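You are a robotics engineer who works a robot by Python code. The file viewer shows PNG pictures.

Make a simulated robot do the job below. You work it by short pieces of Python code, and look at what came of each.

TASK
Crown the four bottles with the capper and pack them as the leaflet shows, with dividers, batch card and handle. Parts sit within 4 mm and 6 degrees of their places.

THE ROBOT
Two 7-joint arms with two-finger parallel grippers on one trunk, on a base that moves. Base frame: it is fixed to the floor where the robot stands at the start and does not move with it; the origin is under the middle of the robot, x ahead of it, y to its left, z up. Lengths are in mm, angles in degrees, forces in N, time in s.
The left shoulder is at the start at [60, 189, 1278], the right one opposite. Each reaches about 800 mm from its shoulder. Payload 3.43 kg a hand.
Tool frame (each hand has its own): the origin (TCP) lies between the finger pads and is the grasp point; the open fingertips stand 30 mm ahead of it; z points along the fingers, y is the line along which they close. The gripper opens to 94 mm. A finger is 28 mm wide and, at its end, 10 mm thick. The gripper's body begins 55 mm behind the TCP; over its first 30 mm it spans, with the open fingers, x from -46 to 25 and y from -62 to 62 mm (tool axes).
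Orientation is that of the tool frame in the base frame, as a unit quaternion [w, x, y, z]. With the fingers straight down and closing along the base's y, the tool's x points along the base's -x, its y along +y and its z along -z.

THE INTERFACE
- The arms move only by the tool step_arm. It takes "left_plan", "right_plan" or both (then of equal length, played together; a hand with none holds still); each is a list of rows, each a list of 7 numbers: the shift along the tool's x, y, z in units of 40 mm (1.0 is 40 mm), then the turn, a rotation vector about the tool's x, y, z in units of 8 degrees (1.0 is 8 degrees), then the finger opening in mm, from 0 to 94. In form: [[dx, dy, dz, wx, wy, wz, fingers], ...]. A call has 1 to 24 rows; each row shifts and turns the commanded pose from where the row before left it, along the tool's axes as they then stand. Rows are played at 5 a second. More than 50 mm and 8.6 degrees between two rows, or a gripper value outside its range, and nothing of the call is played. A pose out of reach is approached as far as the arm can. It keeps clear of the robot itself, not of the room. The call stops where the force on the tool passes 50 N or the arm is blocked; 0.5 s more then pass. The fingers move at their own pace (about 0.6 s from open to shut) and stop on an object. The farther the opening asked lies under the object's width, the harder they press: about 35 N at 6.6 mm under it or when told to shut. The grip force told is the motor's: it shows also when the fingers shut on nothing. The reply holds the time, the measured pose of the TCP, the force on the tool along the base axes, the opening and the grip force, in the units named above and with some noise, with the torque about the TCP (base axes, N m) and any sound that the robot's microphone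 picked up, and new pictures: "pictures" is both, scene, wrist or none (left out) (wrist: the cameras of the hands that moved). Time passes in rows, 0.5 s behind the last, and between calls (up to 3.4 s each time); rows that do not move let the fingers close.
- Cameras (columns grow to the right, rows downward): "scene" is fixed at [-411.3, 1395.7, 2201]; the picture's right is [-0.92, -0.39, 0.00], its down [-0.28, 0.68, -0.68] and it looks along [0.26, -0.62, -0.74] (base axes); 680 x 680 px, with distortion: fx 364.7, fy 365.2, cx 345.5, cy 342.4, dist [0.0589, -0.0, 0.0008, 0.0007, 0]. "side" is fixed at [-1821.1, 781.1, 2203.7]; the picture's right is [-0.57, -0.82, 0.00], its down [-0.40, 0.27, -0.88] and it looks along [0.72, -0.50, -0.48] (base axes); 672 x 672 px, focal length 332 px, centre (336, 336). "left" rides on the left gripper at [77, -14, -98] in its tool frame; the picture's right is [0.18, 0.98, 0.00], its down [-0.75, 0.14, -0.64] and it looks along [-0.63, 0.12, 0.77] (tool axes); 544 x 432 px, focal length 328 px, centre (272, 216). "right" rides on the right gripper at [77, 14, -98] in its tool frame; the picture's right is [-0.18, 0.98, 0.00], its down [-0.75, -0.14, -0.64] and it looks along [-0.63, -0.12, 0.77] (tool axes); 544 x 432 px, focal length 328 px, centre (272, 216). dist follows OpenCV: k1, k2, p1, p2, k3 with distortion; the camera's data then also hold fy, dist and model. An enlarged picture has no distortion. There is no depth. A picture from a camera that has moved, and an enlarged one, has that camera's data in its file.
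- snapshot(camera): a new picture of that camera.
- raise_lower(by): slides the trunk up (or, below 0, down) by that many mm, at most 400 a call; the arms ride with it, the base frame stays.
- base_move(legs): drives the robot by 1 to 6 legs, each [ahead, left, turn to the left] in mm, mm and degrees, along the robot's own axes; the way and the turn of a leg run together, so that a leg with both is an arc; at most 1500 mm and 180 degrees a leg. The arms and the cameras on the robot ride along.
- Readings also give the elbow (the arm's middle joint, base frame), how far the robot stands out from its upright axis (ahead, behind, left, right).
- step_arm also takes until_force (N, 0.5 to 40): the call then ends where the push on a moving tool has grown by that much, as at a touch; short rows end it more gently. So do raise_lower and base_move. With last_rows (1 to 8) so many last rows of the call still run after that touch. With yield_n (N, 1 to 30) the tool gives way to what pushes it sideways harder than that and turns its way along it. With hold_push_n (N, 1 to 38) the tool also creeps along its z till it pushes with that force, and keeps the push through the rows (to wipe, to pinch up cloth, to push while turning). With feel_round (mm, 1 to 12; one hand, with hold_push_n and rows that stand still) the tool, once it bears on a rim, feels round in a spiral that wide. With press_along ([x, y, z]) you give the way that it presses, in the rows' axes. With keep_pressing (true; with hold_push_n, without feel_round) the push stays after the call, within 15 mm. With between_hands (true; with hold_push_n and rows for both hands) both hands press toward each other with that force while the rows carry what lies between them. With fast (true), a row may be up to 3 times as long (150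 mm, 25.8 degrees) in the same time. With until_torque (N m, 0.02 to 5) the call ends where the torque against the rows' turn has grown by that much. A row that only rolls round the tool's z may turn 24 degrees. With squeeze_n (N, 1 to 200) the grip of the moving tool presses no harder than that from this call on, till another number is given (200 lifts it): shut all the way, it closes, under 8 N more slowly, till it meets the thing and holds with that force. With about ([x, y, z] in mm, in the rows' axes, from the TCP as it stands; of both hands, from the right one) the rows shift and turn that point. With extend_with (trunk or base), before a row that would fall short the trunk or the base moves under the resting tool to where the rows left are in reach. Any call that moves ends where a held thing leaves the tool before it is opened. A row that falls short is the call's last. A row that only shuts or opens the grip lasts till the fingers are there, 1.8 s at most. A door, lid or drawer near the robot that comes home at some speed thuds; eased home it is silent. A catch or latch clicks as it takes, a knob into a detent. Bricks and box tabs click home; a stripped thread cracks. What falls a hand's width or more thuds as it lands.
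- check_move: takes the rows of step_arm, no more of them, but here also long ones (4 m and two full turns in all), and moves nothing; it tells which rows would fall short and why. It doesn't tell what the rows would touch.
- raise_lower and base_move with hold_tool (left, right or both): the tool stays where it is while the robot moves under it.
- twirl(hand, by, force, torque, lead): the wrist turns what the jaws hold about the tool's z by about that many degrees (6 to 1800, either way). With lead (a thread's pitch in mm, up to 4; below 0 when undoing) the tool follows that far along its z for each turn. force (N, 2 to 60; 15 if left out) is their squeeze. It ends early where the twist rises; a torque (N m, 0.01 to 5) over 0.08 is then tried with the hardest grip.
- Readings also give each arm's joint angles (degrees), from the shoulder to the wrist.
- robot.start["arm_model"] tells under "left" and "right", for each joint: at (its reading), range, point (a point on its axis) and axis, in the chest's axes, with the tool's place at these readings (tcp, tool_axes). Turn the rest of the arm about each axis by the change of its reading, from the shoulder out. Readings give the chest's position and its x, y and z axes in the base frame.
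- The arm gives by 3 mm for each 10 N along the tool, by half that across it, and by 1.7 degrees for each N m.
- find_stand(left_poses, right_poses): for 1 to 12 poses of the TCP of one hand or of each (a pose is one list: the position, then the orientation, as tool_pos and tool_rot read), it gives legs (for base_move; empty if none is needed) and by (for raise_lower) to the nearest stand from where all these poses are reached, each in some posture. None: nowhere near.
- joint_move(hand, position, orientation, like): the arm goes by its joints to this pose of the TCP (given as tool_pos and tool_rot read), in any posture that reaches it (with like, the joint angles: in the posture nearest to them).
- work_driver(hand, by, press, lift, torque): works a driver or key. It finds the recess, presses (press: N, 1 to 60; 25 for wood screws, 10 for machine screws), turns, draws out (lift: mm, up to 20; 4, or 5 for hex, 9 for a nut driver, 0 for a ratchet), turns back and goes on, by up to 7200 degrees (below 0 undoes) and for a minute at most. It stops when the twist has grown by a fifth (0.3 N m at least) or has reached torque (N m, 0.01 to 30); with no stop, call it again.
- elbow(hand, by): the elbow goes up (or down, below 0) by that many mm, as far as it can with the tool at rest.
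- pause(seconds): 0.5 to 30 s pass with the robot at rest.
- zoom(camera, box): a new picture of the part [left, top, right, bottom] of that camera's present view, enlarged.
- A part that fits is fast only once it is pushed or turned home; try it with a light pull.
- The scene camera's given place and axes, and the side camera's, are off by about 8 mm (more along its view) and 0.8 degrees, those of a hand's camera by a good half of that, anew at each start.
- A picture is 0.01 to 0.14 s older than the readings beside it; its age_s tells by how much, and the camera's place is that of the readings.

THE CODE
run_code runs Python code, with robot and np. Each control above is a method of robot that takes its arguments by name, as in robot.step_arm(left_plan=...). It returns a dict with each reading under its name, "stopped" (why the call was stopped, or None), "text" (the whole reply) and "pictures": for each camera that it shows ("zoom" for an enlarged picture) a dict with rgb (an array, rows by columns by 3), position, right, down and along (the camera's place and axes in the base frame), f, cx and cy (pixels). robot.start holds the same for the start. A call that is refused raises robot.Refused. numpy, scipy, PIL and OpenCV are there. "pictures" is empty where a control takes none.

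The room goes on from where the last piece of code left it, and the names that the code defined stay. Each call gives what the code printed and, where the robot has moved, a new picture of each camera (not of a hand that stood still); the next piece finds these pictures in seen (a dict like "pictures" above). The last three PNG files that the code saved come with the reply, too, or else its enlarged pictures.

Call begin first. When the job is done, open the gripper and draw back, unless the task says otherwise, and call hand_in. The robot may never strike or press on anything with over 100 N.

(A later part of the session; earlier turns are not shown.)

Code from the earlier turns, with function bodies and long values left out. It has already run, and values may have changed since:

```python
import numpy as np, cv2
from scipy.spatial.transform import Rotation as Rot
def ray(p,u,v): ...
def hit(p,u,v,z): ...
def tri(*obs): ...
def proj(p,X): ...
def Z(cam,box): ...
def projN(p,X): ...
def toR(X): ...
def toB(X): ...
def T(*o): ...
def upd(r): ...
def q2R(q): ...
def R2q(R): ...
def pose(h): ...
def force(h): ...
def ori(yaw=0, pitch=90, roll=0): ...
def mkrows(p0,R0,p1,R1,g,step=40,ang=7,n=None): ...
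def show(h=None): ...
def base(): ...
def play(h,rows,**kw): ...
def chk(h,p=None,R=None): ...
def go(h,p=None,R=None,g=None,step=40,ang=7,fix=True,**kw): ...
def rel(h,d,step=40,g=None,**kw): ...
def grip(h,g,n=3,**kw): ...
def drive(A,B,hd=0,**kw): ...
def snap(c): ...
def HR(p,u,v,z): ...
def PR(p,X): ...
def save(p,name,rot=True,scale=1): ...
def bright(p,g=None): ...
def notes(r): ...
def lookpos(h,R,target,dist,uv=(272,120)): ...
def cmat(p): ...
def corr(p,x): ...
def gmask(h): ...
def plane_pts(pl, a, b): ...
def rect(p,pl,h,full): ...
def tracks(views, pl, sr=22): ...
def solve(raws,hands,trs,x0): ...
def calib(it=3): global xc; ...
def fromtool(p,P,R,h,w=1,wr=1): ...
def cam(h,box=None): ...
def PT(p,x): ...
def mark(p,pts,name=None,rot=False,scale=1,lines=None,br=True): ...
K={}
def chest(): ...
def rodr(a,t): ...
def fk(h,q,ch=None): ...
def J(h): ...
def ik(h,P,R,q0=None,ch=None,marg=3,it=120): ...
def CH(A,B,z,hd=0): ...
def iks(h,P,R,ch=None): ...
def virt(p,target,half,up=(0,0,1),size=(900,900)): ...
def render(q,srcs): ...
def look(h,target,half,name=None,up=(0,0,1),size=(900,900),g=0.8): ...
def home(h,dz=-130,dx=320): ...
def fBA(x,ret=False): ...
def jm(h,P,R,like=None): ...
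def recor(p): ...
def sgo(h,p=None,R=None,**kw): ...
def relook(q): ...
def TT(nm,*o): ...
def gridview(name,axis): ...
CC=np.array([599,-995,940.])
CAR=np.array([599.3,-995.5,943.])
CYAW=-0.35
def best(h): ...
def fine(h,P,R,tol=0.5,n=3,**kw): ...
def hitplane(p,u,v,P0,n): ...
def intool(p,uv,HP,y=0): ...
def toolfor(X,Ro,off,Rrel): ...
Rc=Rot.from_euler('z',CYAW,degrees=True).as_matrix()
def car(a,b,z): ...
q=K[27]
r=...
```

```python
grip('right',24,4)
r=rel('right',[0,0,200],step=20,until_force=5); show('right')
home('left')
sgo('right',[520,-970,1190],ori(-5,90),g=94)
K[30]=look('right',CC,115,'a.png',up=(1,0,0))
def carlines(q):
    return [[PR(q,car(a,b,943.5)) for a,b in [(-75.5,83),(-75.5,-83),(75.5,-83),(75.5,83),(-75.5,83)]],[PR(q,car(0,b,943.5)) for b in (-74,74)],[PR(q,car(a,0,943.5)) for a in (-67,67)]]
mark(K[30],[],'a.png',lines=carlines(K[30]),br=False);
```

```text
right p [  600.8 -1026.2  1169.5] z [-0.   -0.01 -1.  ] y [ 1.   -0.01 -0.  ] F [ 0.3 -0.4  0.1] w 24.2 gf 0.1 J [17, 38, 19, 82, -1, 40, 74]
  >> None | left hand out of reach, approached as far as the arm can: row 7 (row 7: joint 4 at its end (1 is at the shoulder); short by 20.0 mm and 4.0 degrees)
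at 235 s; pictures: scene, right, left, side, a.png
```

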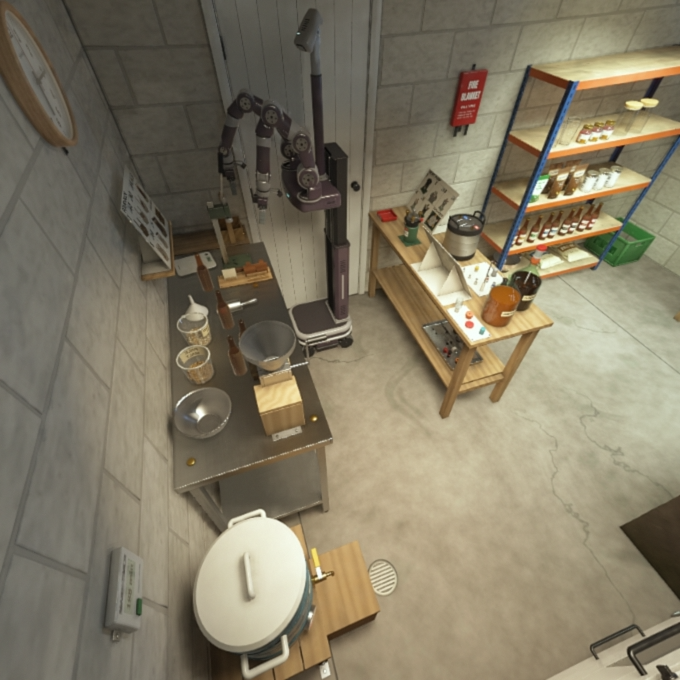

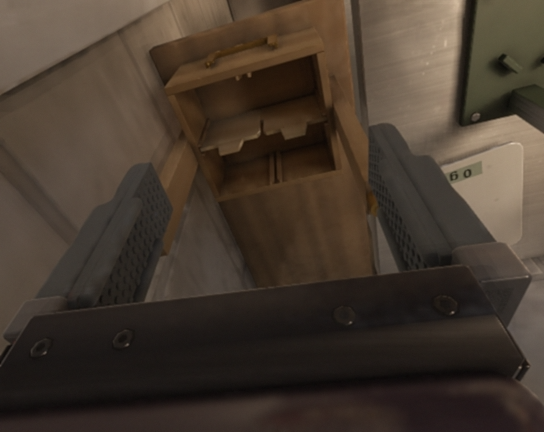

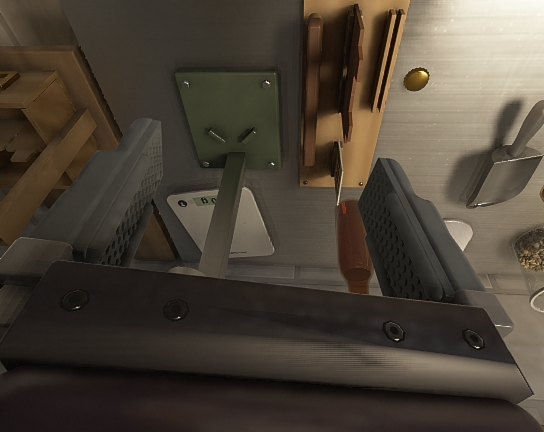

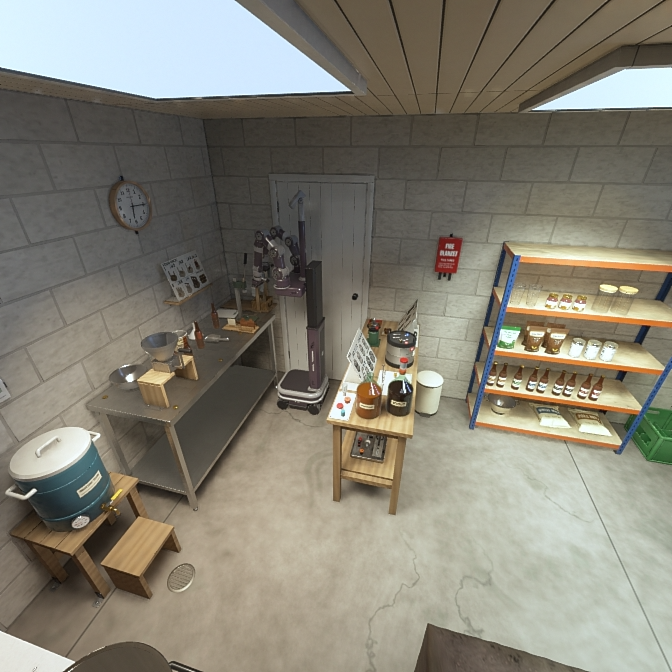

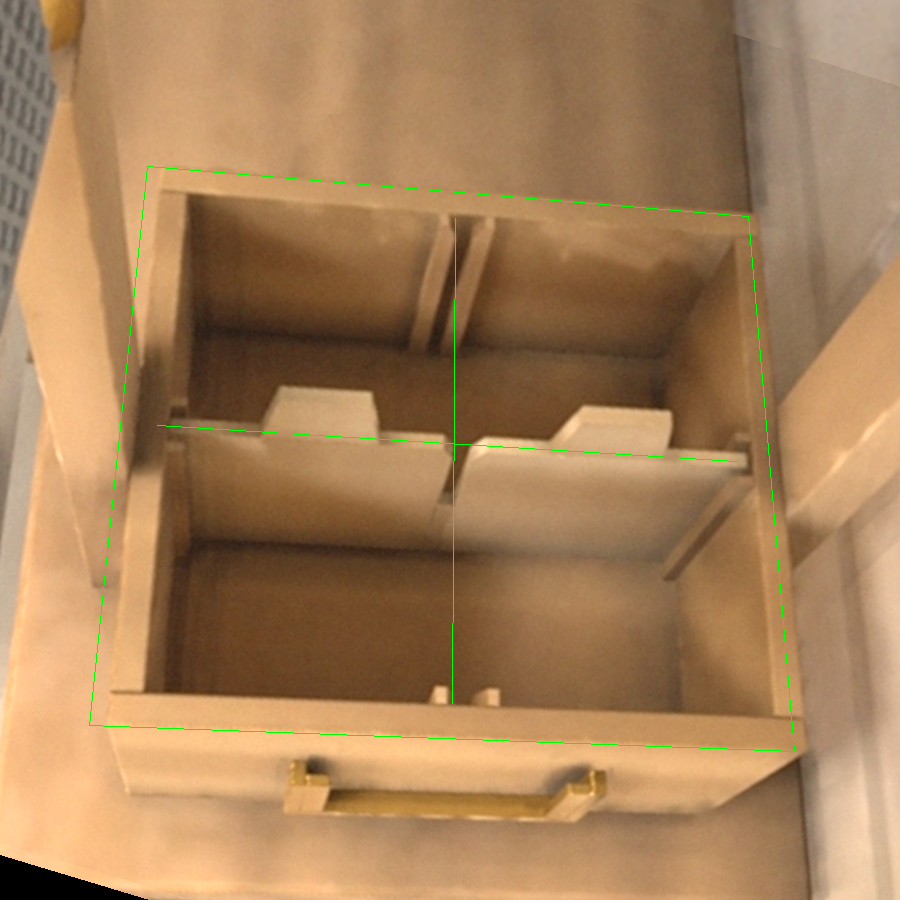

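```python
show(); base()
def fitcar(q,pts):
    global CAR,CYAW,Rc
    M=np.array([m for m,uv in pts],float); X=np.array([HR(q,*uv,943.5)[:2] for m,uv in pts])
    a=M-M.mean(0); b=X-X.mean(0); th=np.arctan2((a[:,0]*b[:,1]-a[:,1]*b[:,0]).sum(),(a*b).sum())
    Q=np.array([[np.cos(th),-np.sin(th)],[np.sin(th),np.cos(th)]]); c=X.mean(0)-Q@M.mean(0)
    print('carrier',c,np.degrees(th),'res',(M@Q.T+c-X).round(1).tolist()); return c,np.degrees(th)
def setcar(c,yaw):
    global CAR,CYAW,Rc
    CAR=np.array([c[0],c[1],943.]); CYAW=yaw; Rc=Rot.from_euler('z',CYAW,degrees=True).as_matrix()
CO=[(-75,82),(-75,-82),(75,-82),(75,82),(-67.7,75),(-67.7,-75),(67.7,-75),(67.7,75)]
fitcar(K[20],list(zip(CO,[(94,724),(795,752),(749,215),(152,169),(130,693),(762,718),(724,237),(175,193)])))
fitcar(K[30],list(zip(CO,[(108,724),(804,750),(758,214),(164,167),(143,692),(772,717),(734,236),(187,192)])))
```

```text
left p [ 418.2 -579.  1202.2] z [ 0.16 -0.09 -0.98] y [ 0.24  0.97 -0.06] F [ 0.1 -0.5  0.2] w 94.1 gf 0.1 J [-13, 7, 28, 134, -91, -3, 91]
right p [ 520.5 -970.5 1190.4] z [-0.  0. -1.] y [0.09 1.   0.  ] F [-0.6  1.2 -0.1] w 94.1 gf 0.1 J [13, 18, 35, 97, 0, 30, -8]
base [ 109.54 -697.17] -0.10000000000000142 chest z 1397.4 trunk [-969.0, 21.0] t 235.3
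carrier [ 599.37 -996.03] -0.2524002966567991 res [[0.1, -0.6], [0.7, 0.5], [-0.9, 1.0], [0.3, -0.2], [-0.0, -0.3], [-0.0, -0.0], [-0.2, 0.2], [-0.0, -0.6]]
carrier [ 599.86 -998.82] -0.3325374852742637 res [[0.6, -0.2], [0.6, 0.1], [-0.9, 0.7], [-0.1, 0.0], [0.2, -0.1], [0.1, -0.3], [-0.3, 0.1], [-0.2, -0.3]]
at 235 s; pictures: none, as the robot has not moved
```

```python
setcar([599.8,-998.3],-0.35)
def home(h,dz=-130,dx=320):
    c,Rc_=chest(); s=1 if h=='left' else -1
    hd=np.degrees(np.arctan2(Rc_[1,0],Rc_[0,0])); P=c+Rc_@np.array([dx,s*190,dz]); R=ori(hd,90)
    j=J(h)
    if j[5]>5 and abs(j[4])<80 and 'every row' in chk(h,P,R)['text']: go(h,P,R,fix=False)
    else: jm(h,P,R,[0,4,16,131,0,29,0])
    j=J(h)
    if abs(j[4])>30: jm(h,P,R,[0,4,16,131,0,29,0])
home('left')
sgo('right',[420,-900,1250],ori(0,90)); drive(40,-400,0)
sgo('right',[440,-514,1150],ori(0,90),g=24)
sgo('right',[519.4,-514,1010],ori(-0.3,90)); fine('right',[519.4,-514,1010],ori(-0.3,90),n=1); show('right')
K[31]=look('right',[520,-514,945],70,'a.png',up=(1,0,0))
```

```text
left p [ 429.8 -509.6 1267.3] z [ 0. -0. -1.] y [-0.  1. -0.] F [-1.  -0.3  0.6] w 94.1 gf 0.0 J [0, 7, 9, 135, 0, 28, 0]
base [  41.4  -388.76] -0.20000000000000284 chest z 1386.1 trunk [-958.0, 32.0] t 242.4
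fine err [0.8 1.4 2. ] 0.32
right p [ 518.7 -514.8 1009.2] z [-0. -0. -1.] y [ 0.  1. -0.] F [ 0.4 -0.1 -0.4] w 24.2 gf 0.1 J [-9, 54, 33, 71, 0, 23, 9]
at 248 s; pictures: scene, right, left, side, a.png
```

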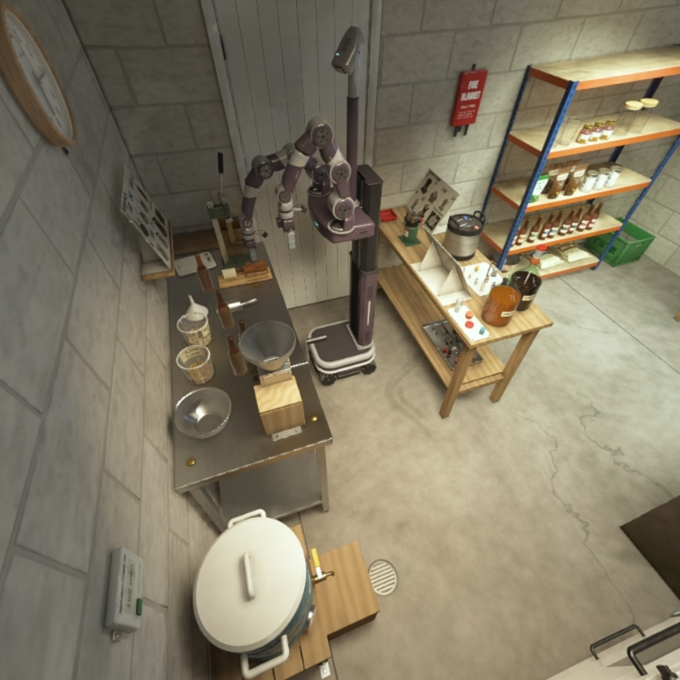

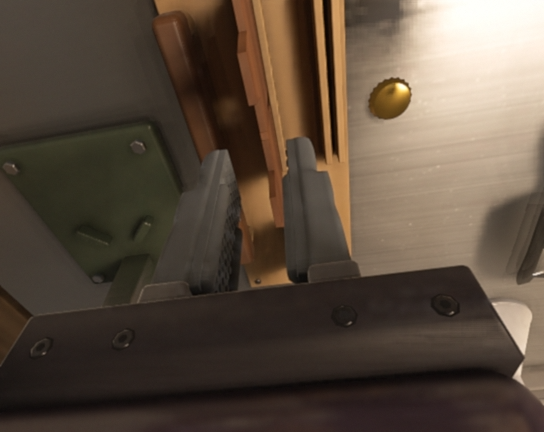

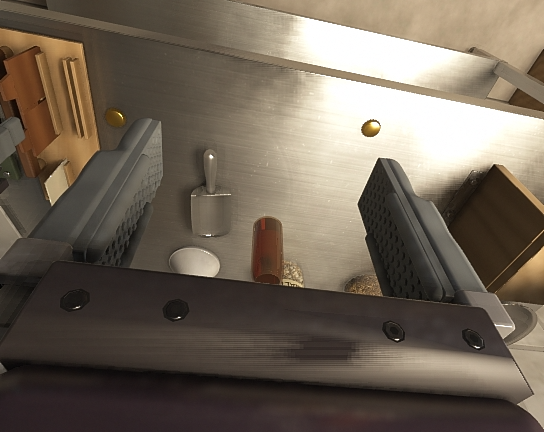

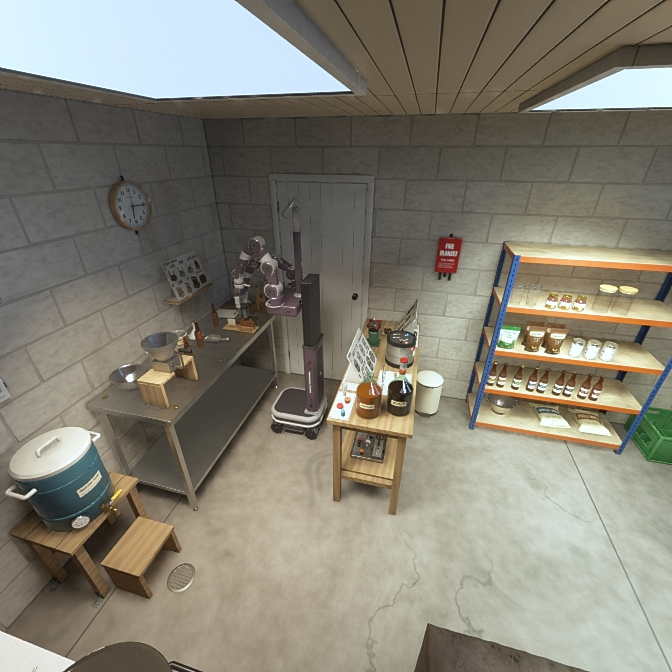

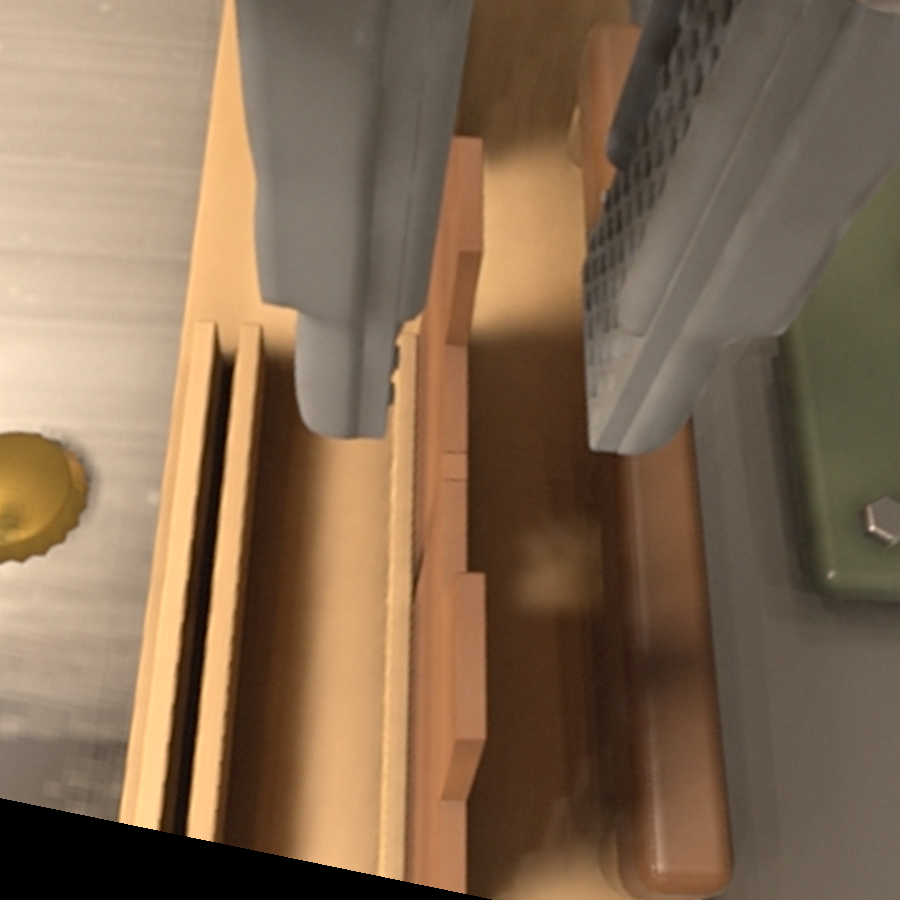

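```python
for uv,z in [((467,137),961.5),((470,251),961.5),((470,574),961.5),((471,739),961.5),((455,466),939.3)]: print(HR(K[31],*uv,z))
sgo('right',[555,-514.3,1005],ori(-0.3,90))
r=go('right',[555,-514.3,970],ori(-0.3,90),step=15,until_force=5); show('right')
if not r['stopped']:
    grip('right',0,6); show('right'); DG=best('right'); print(DG[0])
    r=rel('right',[0,0,40],step=8,until_force=8); show('right')
    if not r['stopped']: rel('right',[0,0,100],step=25); show('right')
    sgo('left',[500,-280,1110],ori(-85,52)); upd(robot.pause(seconds=0.5)); HP=best('right')
    K[32]=look('left',HP[0]+[-36,0,-45],95,'a.png')
```

```text
[ 568.12 -515.07  961.5 ]
[ 545.88 -515.38  961.5 ]
[ 493.72 -514.99  961.5 ]
[ 471.94 -514.95  961.5 ]
[ 519.98 -515.39  939.3 ]
right p [ 555.5 -514.8  969.5] z [ 0.  0. -1.] y [0.01 1.   0.  ] F [ 0.6 -0.4 -0.2] w 24.2 gf 0.0 J [-8, 67, 27, 58, 0, 28, 9]
right p [ 555.4 -514.3  969.7] z [ 0.  0. -1.] y [0. 1. 0.] F [0.1 0.1 0. ] w 3.0 gf 34.7 J [-8, 67, 27, 58, 0, 28, 8]
[ 554.62 -515.18  968.67]
right p [ 555.4 -514.  1009. ] z [ 0.  0. -1.] y [-0.  1.  0.] F [0.3 0.4 0.1] w 3.0 gf 34.9 J [-8, 60, 28, 63, 0, 29, 8]
right p [ 556.8 -514.1 1107. ] z [ 0.  0. -1.] y [-0.  1.  0.] F [0.4 0.  0. ] w 3.0 gf 34.7 J [-8, 45, 27, 72, 0, 36, 8]
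at 262 s; pictures: scene, right, left, side, a.png
```

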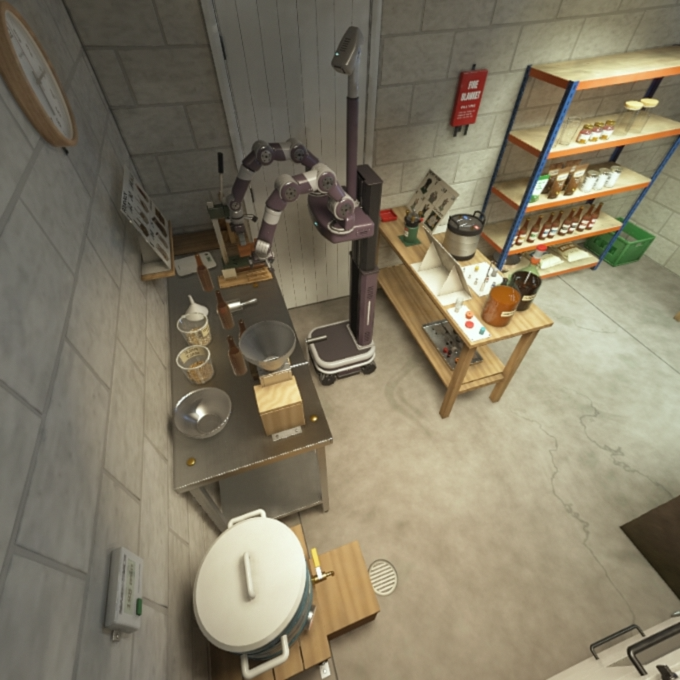

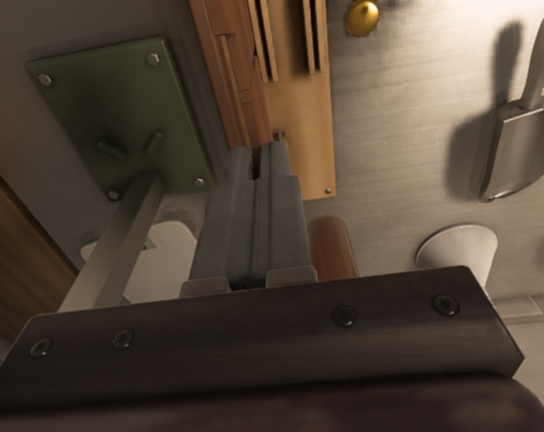

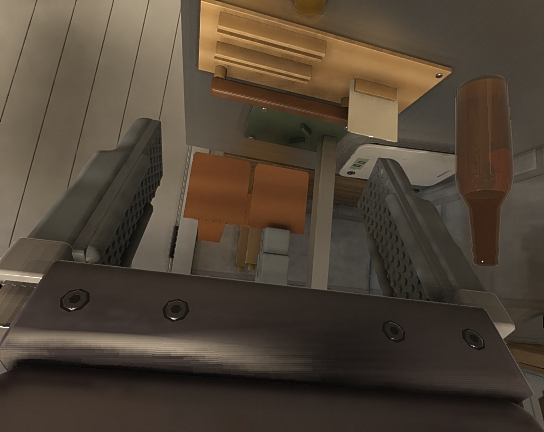

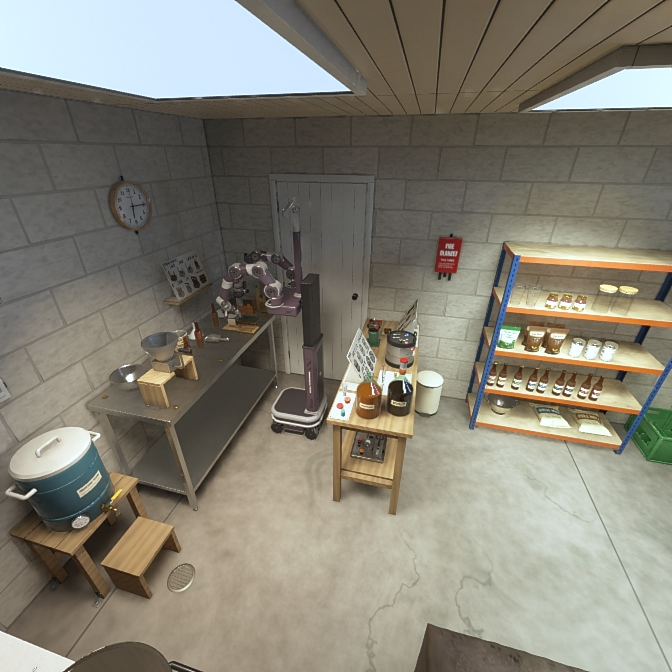

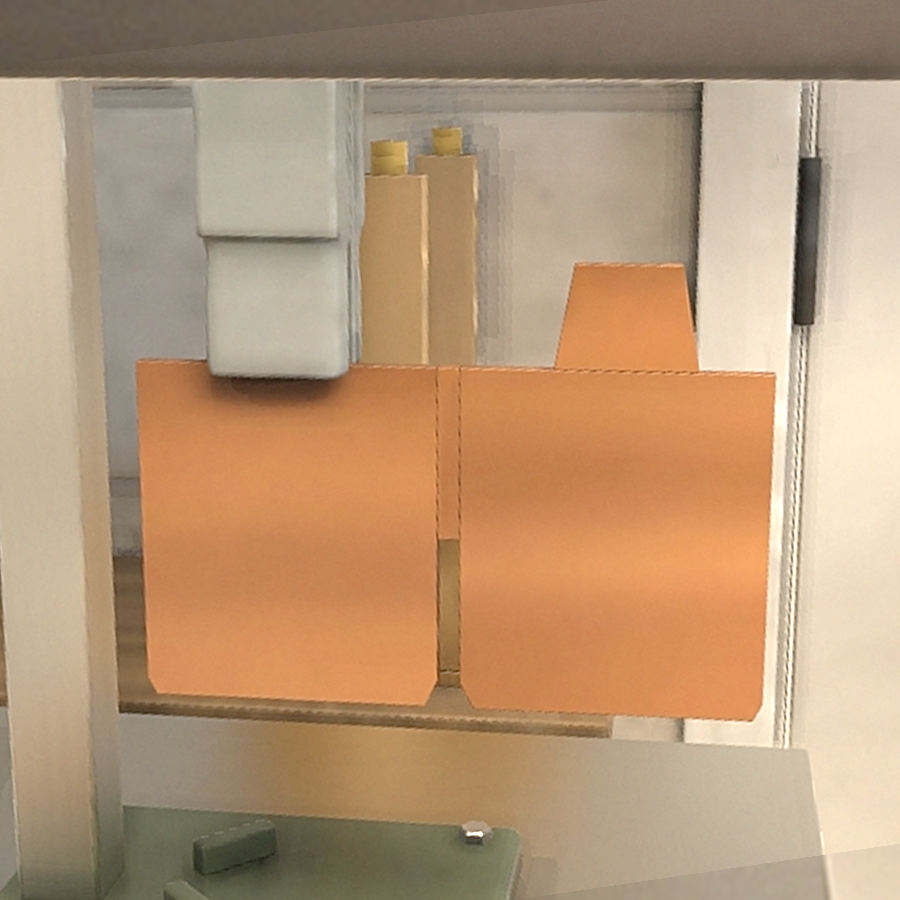

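```python
for uv in [(157,693),(754,721),(148,679),(763,706),(135,360),(776,374),(449,539),(449,680)]: print(uv,intool(K[32],uv,HP,2))
print(DG[1].T@(np.array([519.8,-515,865.5])-DG[0]))
home('left'); sgo('right',[400,-570,1220],ori(0,90))
drive(110,-700,0)
D2=([35.3,0,103.5],np.eye(3)); Ro=ori(CYAW,90)
P,R=toolfor([CAR[0],CAR[1],1080],Ro,*D2); print(P)
sgo('right',[450,-990,1190],R); sgo('right',P,R,step=25,until_force=5); show('right')
```

```text
(157, 693) [-29.39   2.   101.79]
(754, 721) [101.37   2.   101.57]
(148, 679) [-31.33   2.    98.6 ]
(763, 706) [103.12   2.    98.11]
(135, 360) [-31.39   2.    26.94]
(776, 374) [102.98   2.    26.81]
(449, 539) [36.05  2.   63.95]
(449, 680) [36.05  2.   95.56]
[ 34.87   0.36 103.15]
base [ 106.93 -701.41] 0.10000000000000142 chest z 1381.3 trunk [-953.0, 37.0] t 270.4
[ 635.1  -998.52 1183.5 ]
right p [ 635.7 -999.  1185.8] z [-0.01  0.   -1.  ] y [0. 1. 0.] F [ 0.3  0.3 -0.4] w 3.0 gf 34.7 J [13, 40, 22, 71, 0, 47, -13]
at 281 s; pictures: scene, right, left, side
```

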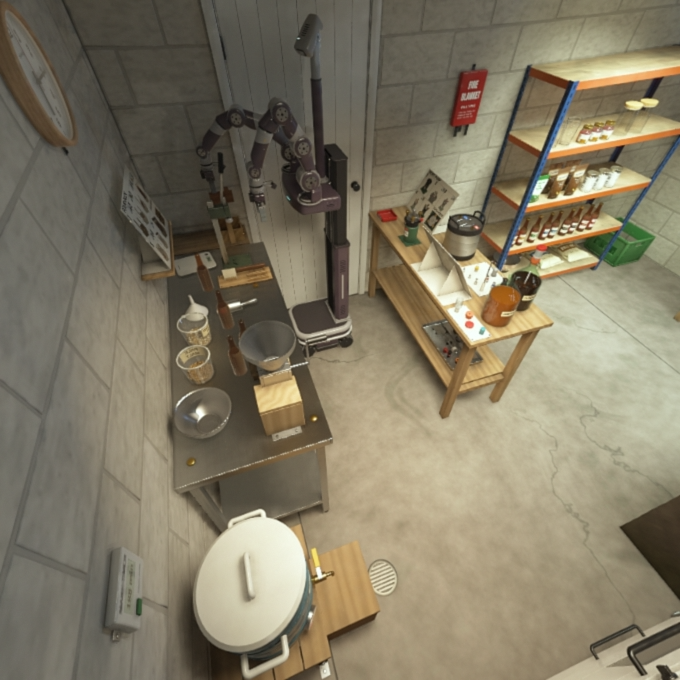

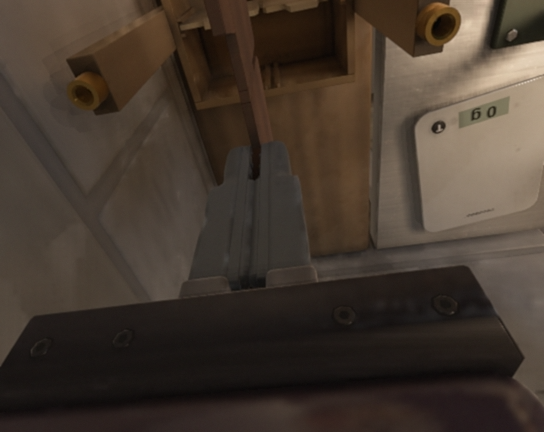

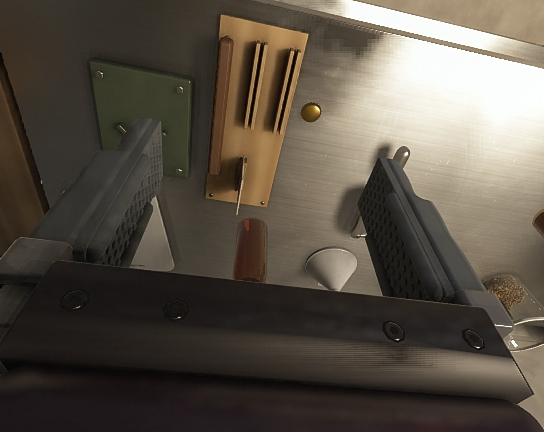

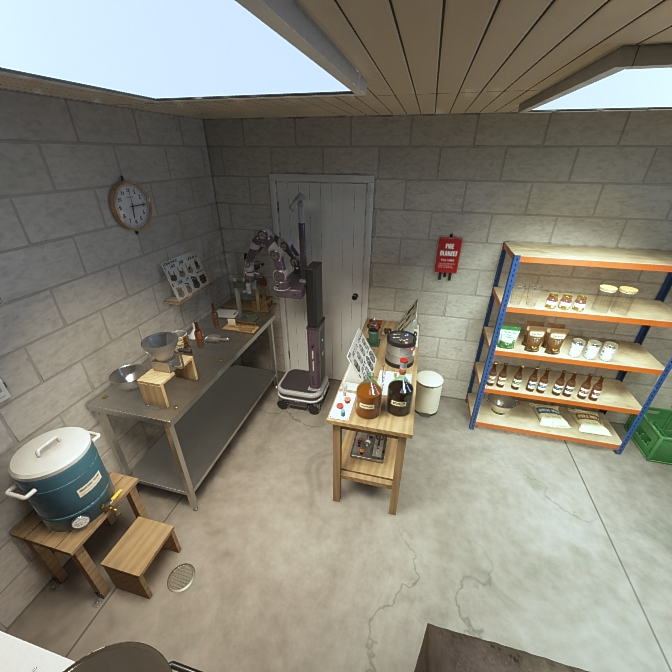

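```python
D2=([35.6,0,102.3],np.eye(3))
P,R=toolfor([CAR[0],CAR[1],950],Ro,*D2)
sgo('right',P,R,step=20,until_force=4); fine('right',P,R,n=1); show('right')
sgo('left',[400,-790,1090],ori(-45,68)); show('left')
K[33]=look('left',car(0,0,950),80,'a.png')
K[34]=look('right',car(30,0,945),55,'b.png',up=(1,0,0))
mark(K[33],[PR(K[33],X) for X in [car(-65.4,2,950),car(65.4,2,950),car(-2.3,2,955),car(-64,6.2,943.5),car(-64,-6.2,943.5),car(64,6.2,943.5),car(-75,82,943.5),car(-75,-82,943.5)]],'a.png',br=False)
mark(K[34],[PR(K[34],X) for X in [car(a,2,950) for a in (0,-20,20,40,60)]+[car(64,6.2,943.5),car(64,-6.2,943.5),car(0,6,943.5),car(75,0,943.5)]],'b.png',br=False);
```

```text
fine err [-0.7  0.9  0.5] 0.3
right p [ 636.9 -998.3 1051.9] z [ 0.  0. -1.] y [0. 1. 0.] F [ 0.  -0.3 -0.3] w 3.0 gf 35.0 J [13, 56, 25, 63, 0, 35, -13]
left p [ 400.2 -791.  1088.8] z [ 0.26 -0.26 -0.93] y [0.71 0.7  0.  ] F [ 0.  -0.1  0.6] w 94.1 gf 0.0 J [-52, 4, 75, 84, 23, -6, -17]
at 291 s; pictures: scene, right, left, side, a.png, b.png
```

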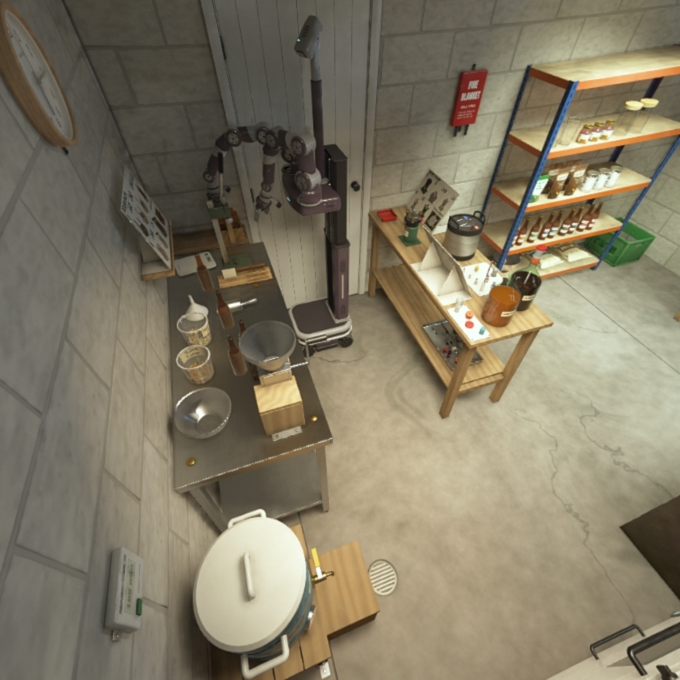

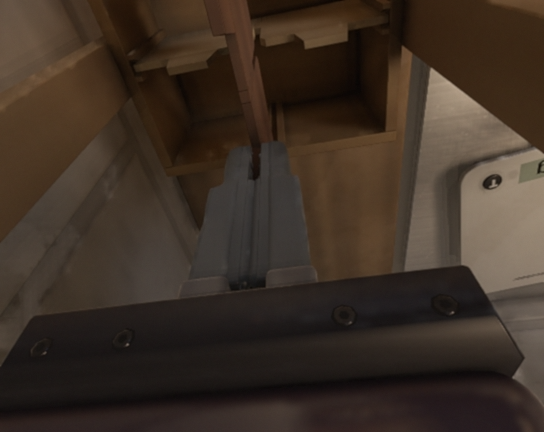

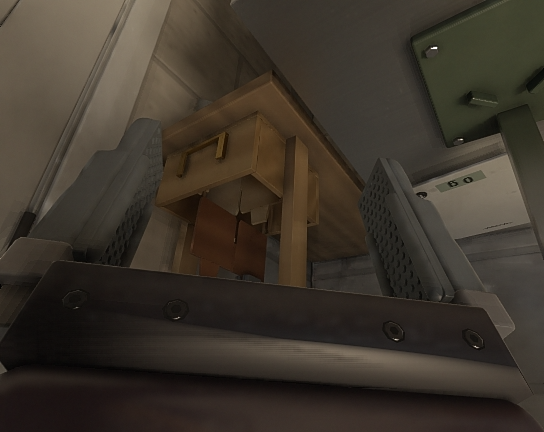

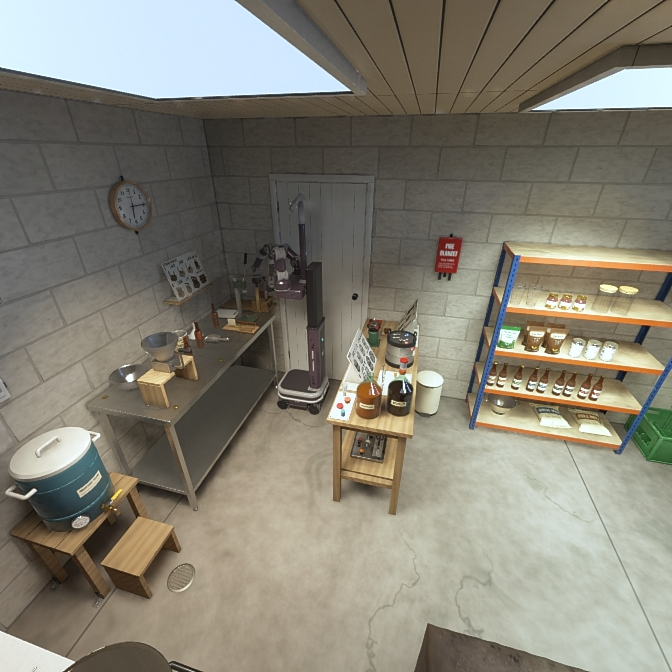

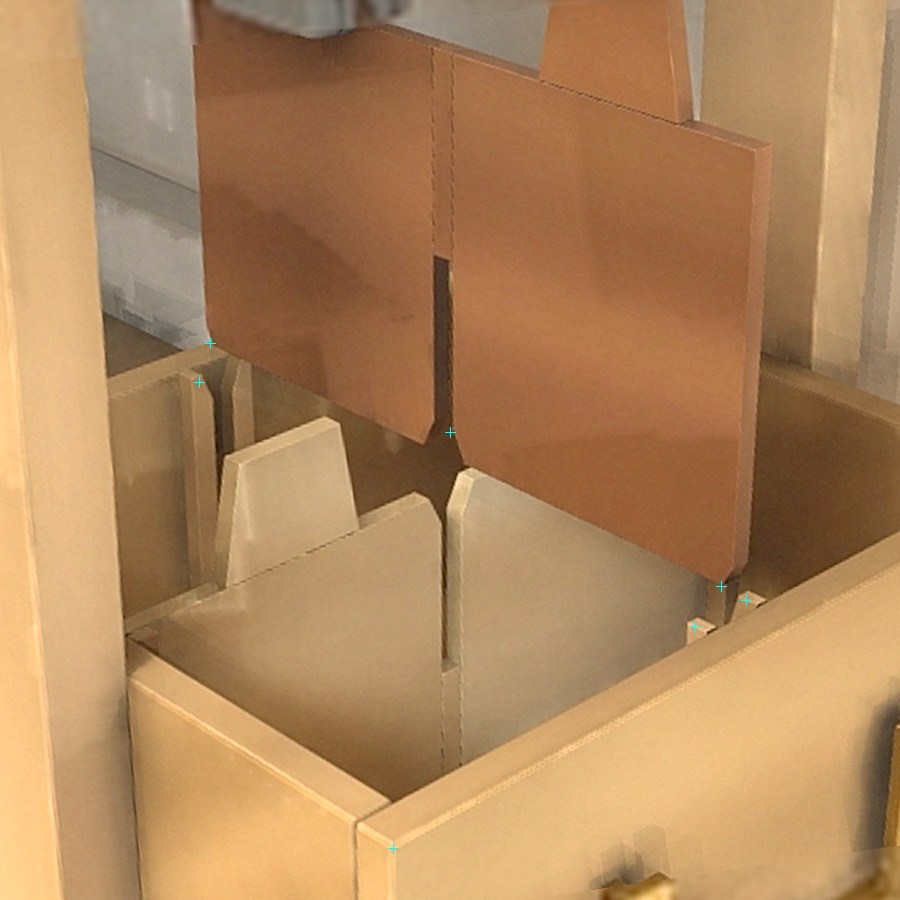

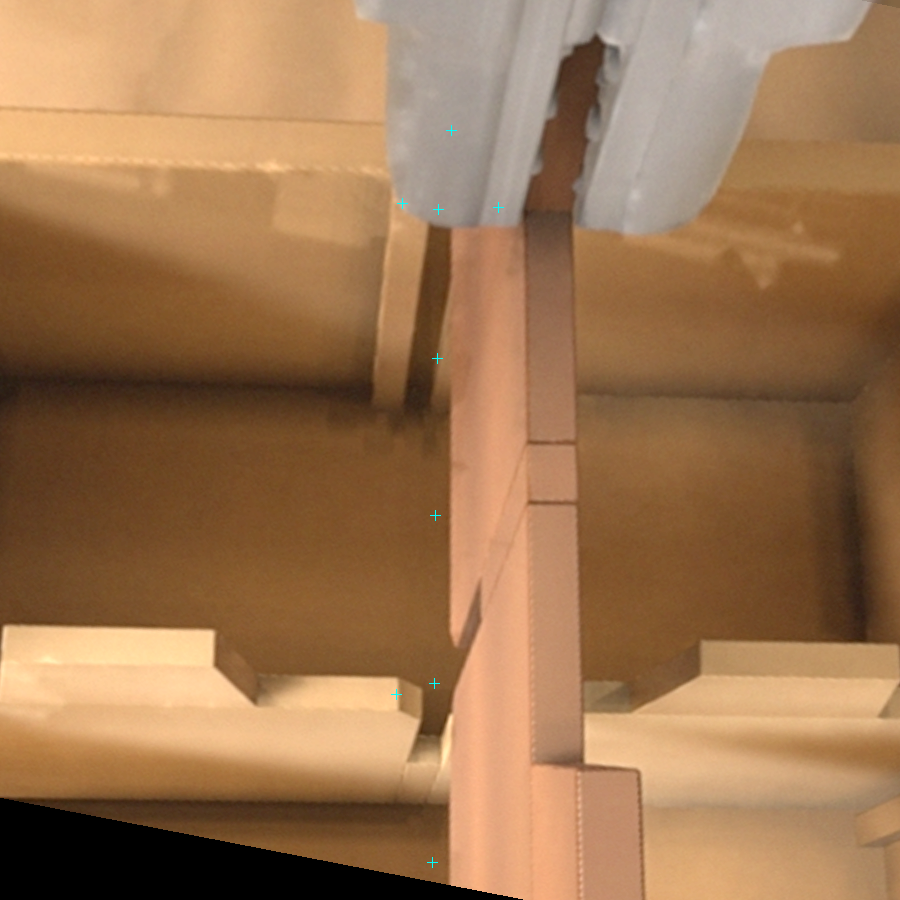

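```python
a=TT('red chamfer (+4.65,+2,0)',(33,426,443),(34,452,642))
b=TT('pale chamfer (-2,+4.65)',(33,425,499),(34,399,711))
b2=TT('pale chamfer (+2,+4.65)',(33,416,492),(34,398,678))
c=TT('red top seam far',(33,433,47),(34,527,443))
d=TT('pale tab near right corner',(33,339,422),(34,214,664))
print(a-car(4.65,2,950),b-car(-2,4.65,943.5),b2-car(2,4.65,943.5),c-car(2.3,2,1024),d-car(-2,26,965.5))
```

```text
red chamfer (+4.65,+2,0) [ 605.1 -998.1  949.5] [0.4 0.4]
pale chamfer (-2,+4.65) [ 598.6 -992.1  942.8] [0.8 0.8]
pale chamfer (+2,+4.65) [ 602.1 -992.4  942.8] [0.2 0.2]
red top seam far [ 603.2 -998.1 1023.4] [0.3 0.3]
pale tab near right corner [ 598.7 -971.9  964.8] [0.4 0.4]
[ 0.66 -1.74 -0.51] [ 0.76  1.53 -0.73] [ 0.23  1.31 -0.65] [ 1.09 -1.74 -0.58] [ 0.73  0.44 -0.7 ]
at 291 s; pictures: none, as the robot has not moved
```

```python
rel('right',[-0.2,2.2,0])
K[34]=look('right',car(10,0,945),40,'b.png',up=(1,0,0))
r=rel('right',[0,0,-22],step=4,until_force=3); show('right')
K[33]=look('left',car(0,0,950),80,'a.png')
```

```text
right p [ 636.8 -996.8 1031.4] z [ 0.01  0.01 -1.  ] y [0.   1.   0.01] F [ 0.   0.6 -0.3] w 3.0 gf 34.7 J [13, 58, 26, 62, 1, 34, -13]
at 294 s; pictures: scene, right, side, b.png, a.png
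```

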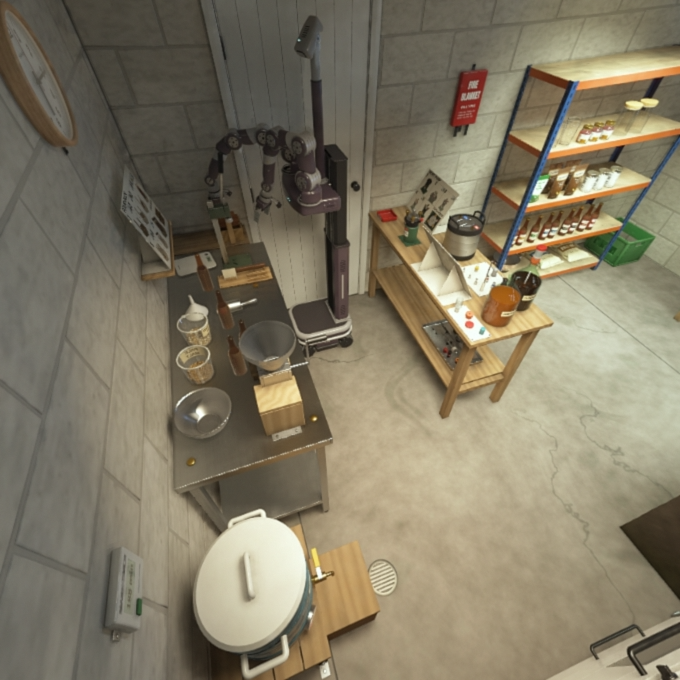

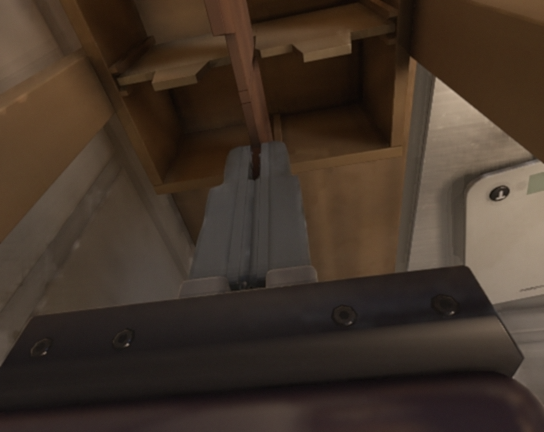

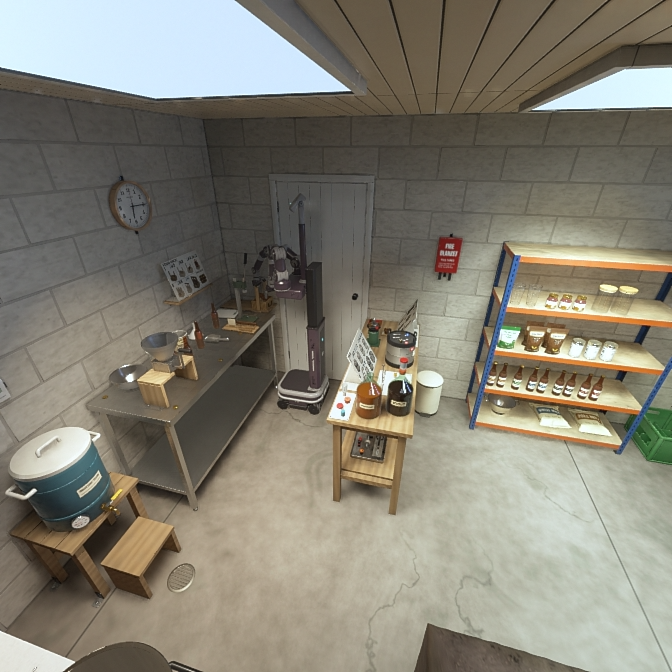

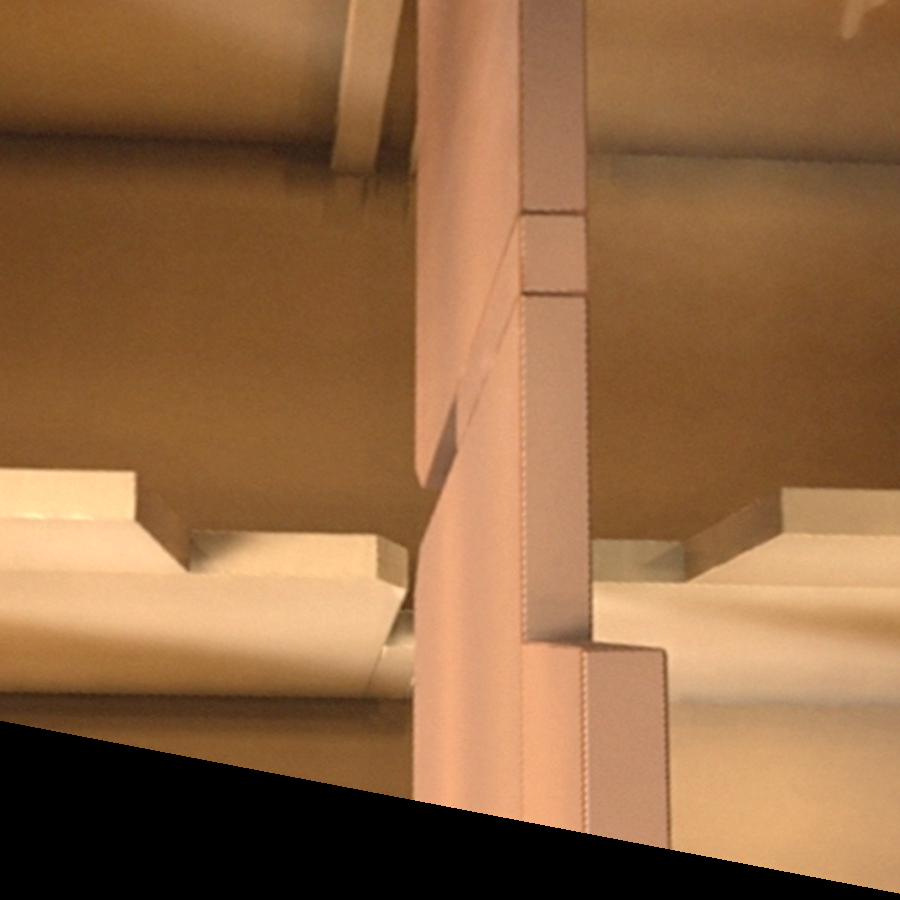

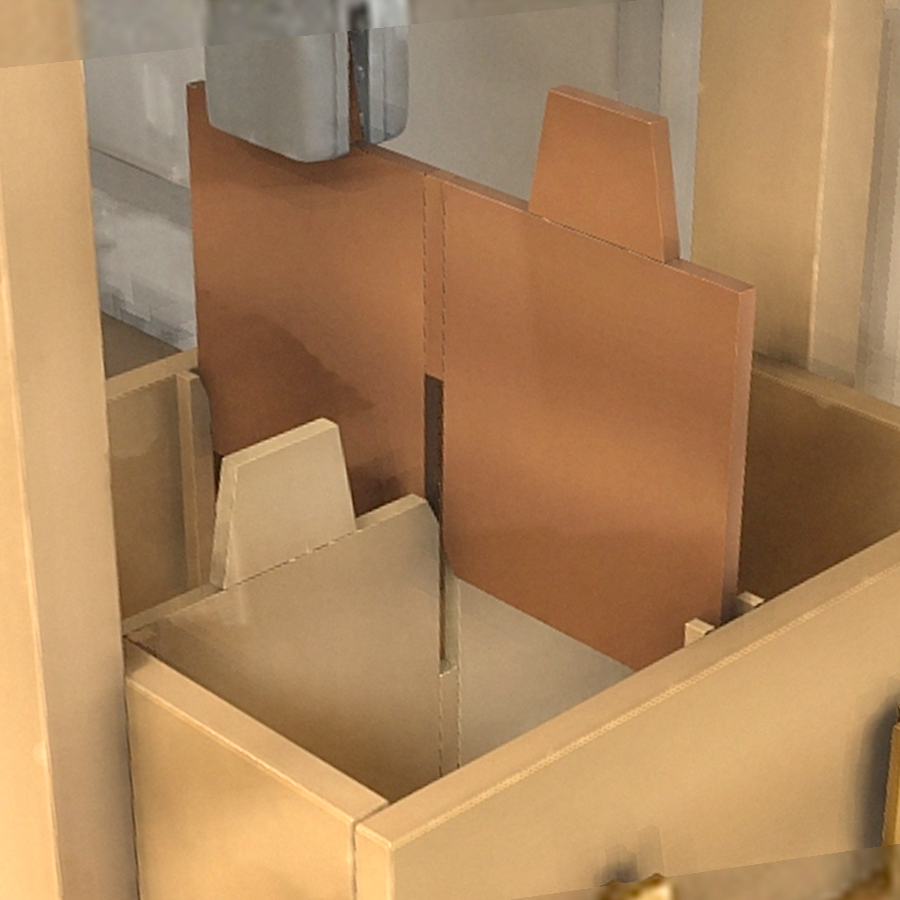

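```python
r=rel('right',[0,0,-30],step=5,until_force=4); show('right')
if not r['stopped']: r=rel('right',[0,0,-34],step=4,until_force=4); show('right')
K[33]=look('left',car(0,0,950),80,'a.png')
```

```text
right p [ 636.6 -997.2 1000. ] z [ 0.  0. -1.] y [0. 1. 0.] F [ 0.8  0.4 -0.4] w 3.0 gf 35.0 J [13, 64, 25, 58, 0, 33, -13]
  >> stopped in row 9 (right hand): the force on the tool changed by as much as was asked; the commanded pose now lies on the row's line, as far along as the tool got | stopped in row 9 (right hand): the force on the tool changed by as much as was asked; the commanded pose now lies on the row's line, as far along as the tool got
right p [ 637.4 -996.1  972.3] z [ 0.  0. -1.] y [0. 1. 0.] F [-0.7 -1.4 -0.1] w 3.0 gf 34.6 J [13, 69, 24, 54, 0, 32, -13]
at 298 s; pictures: scene, right, side, a.png
```

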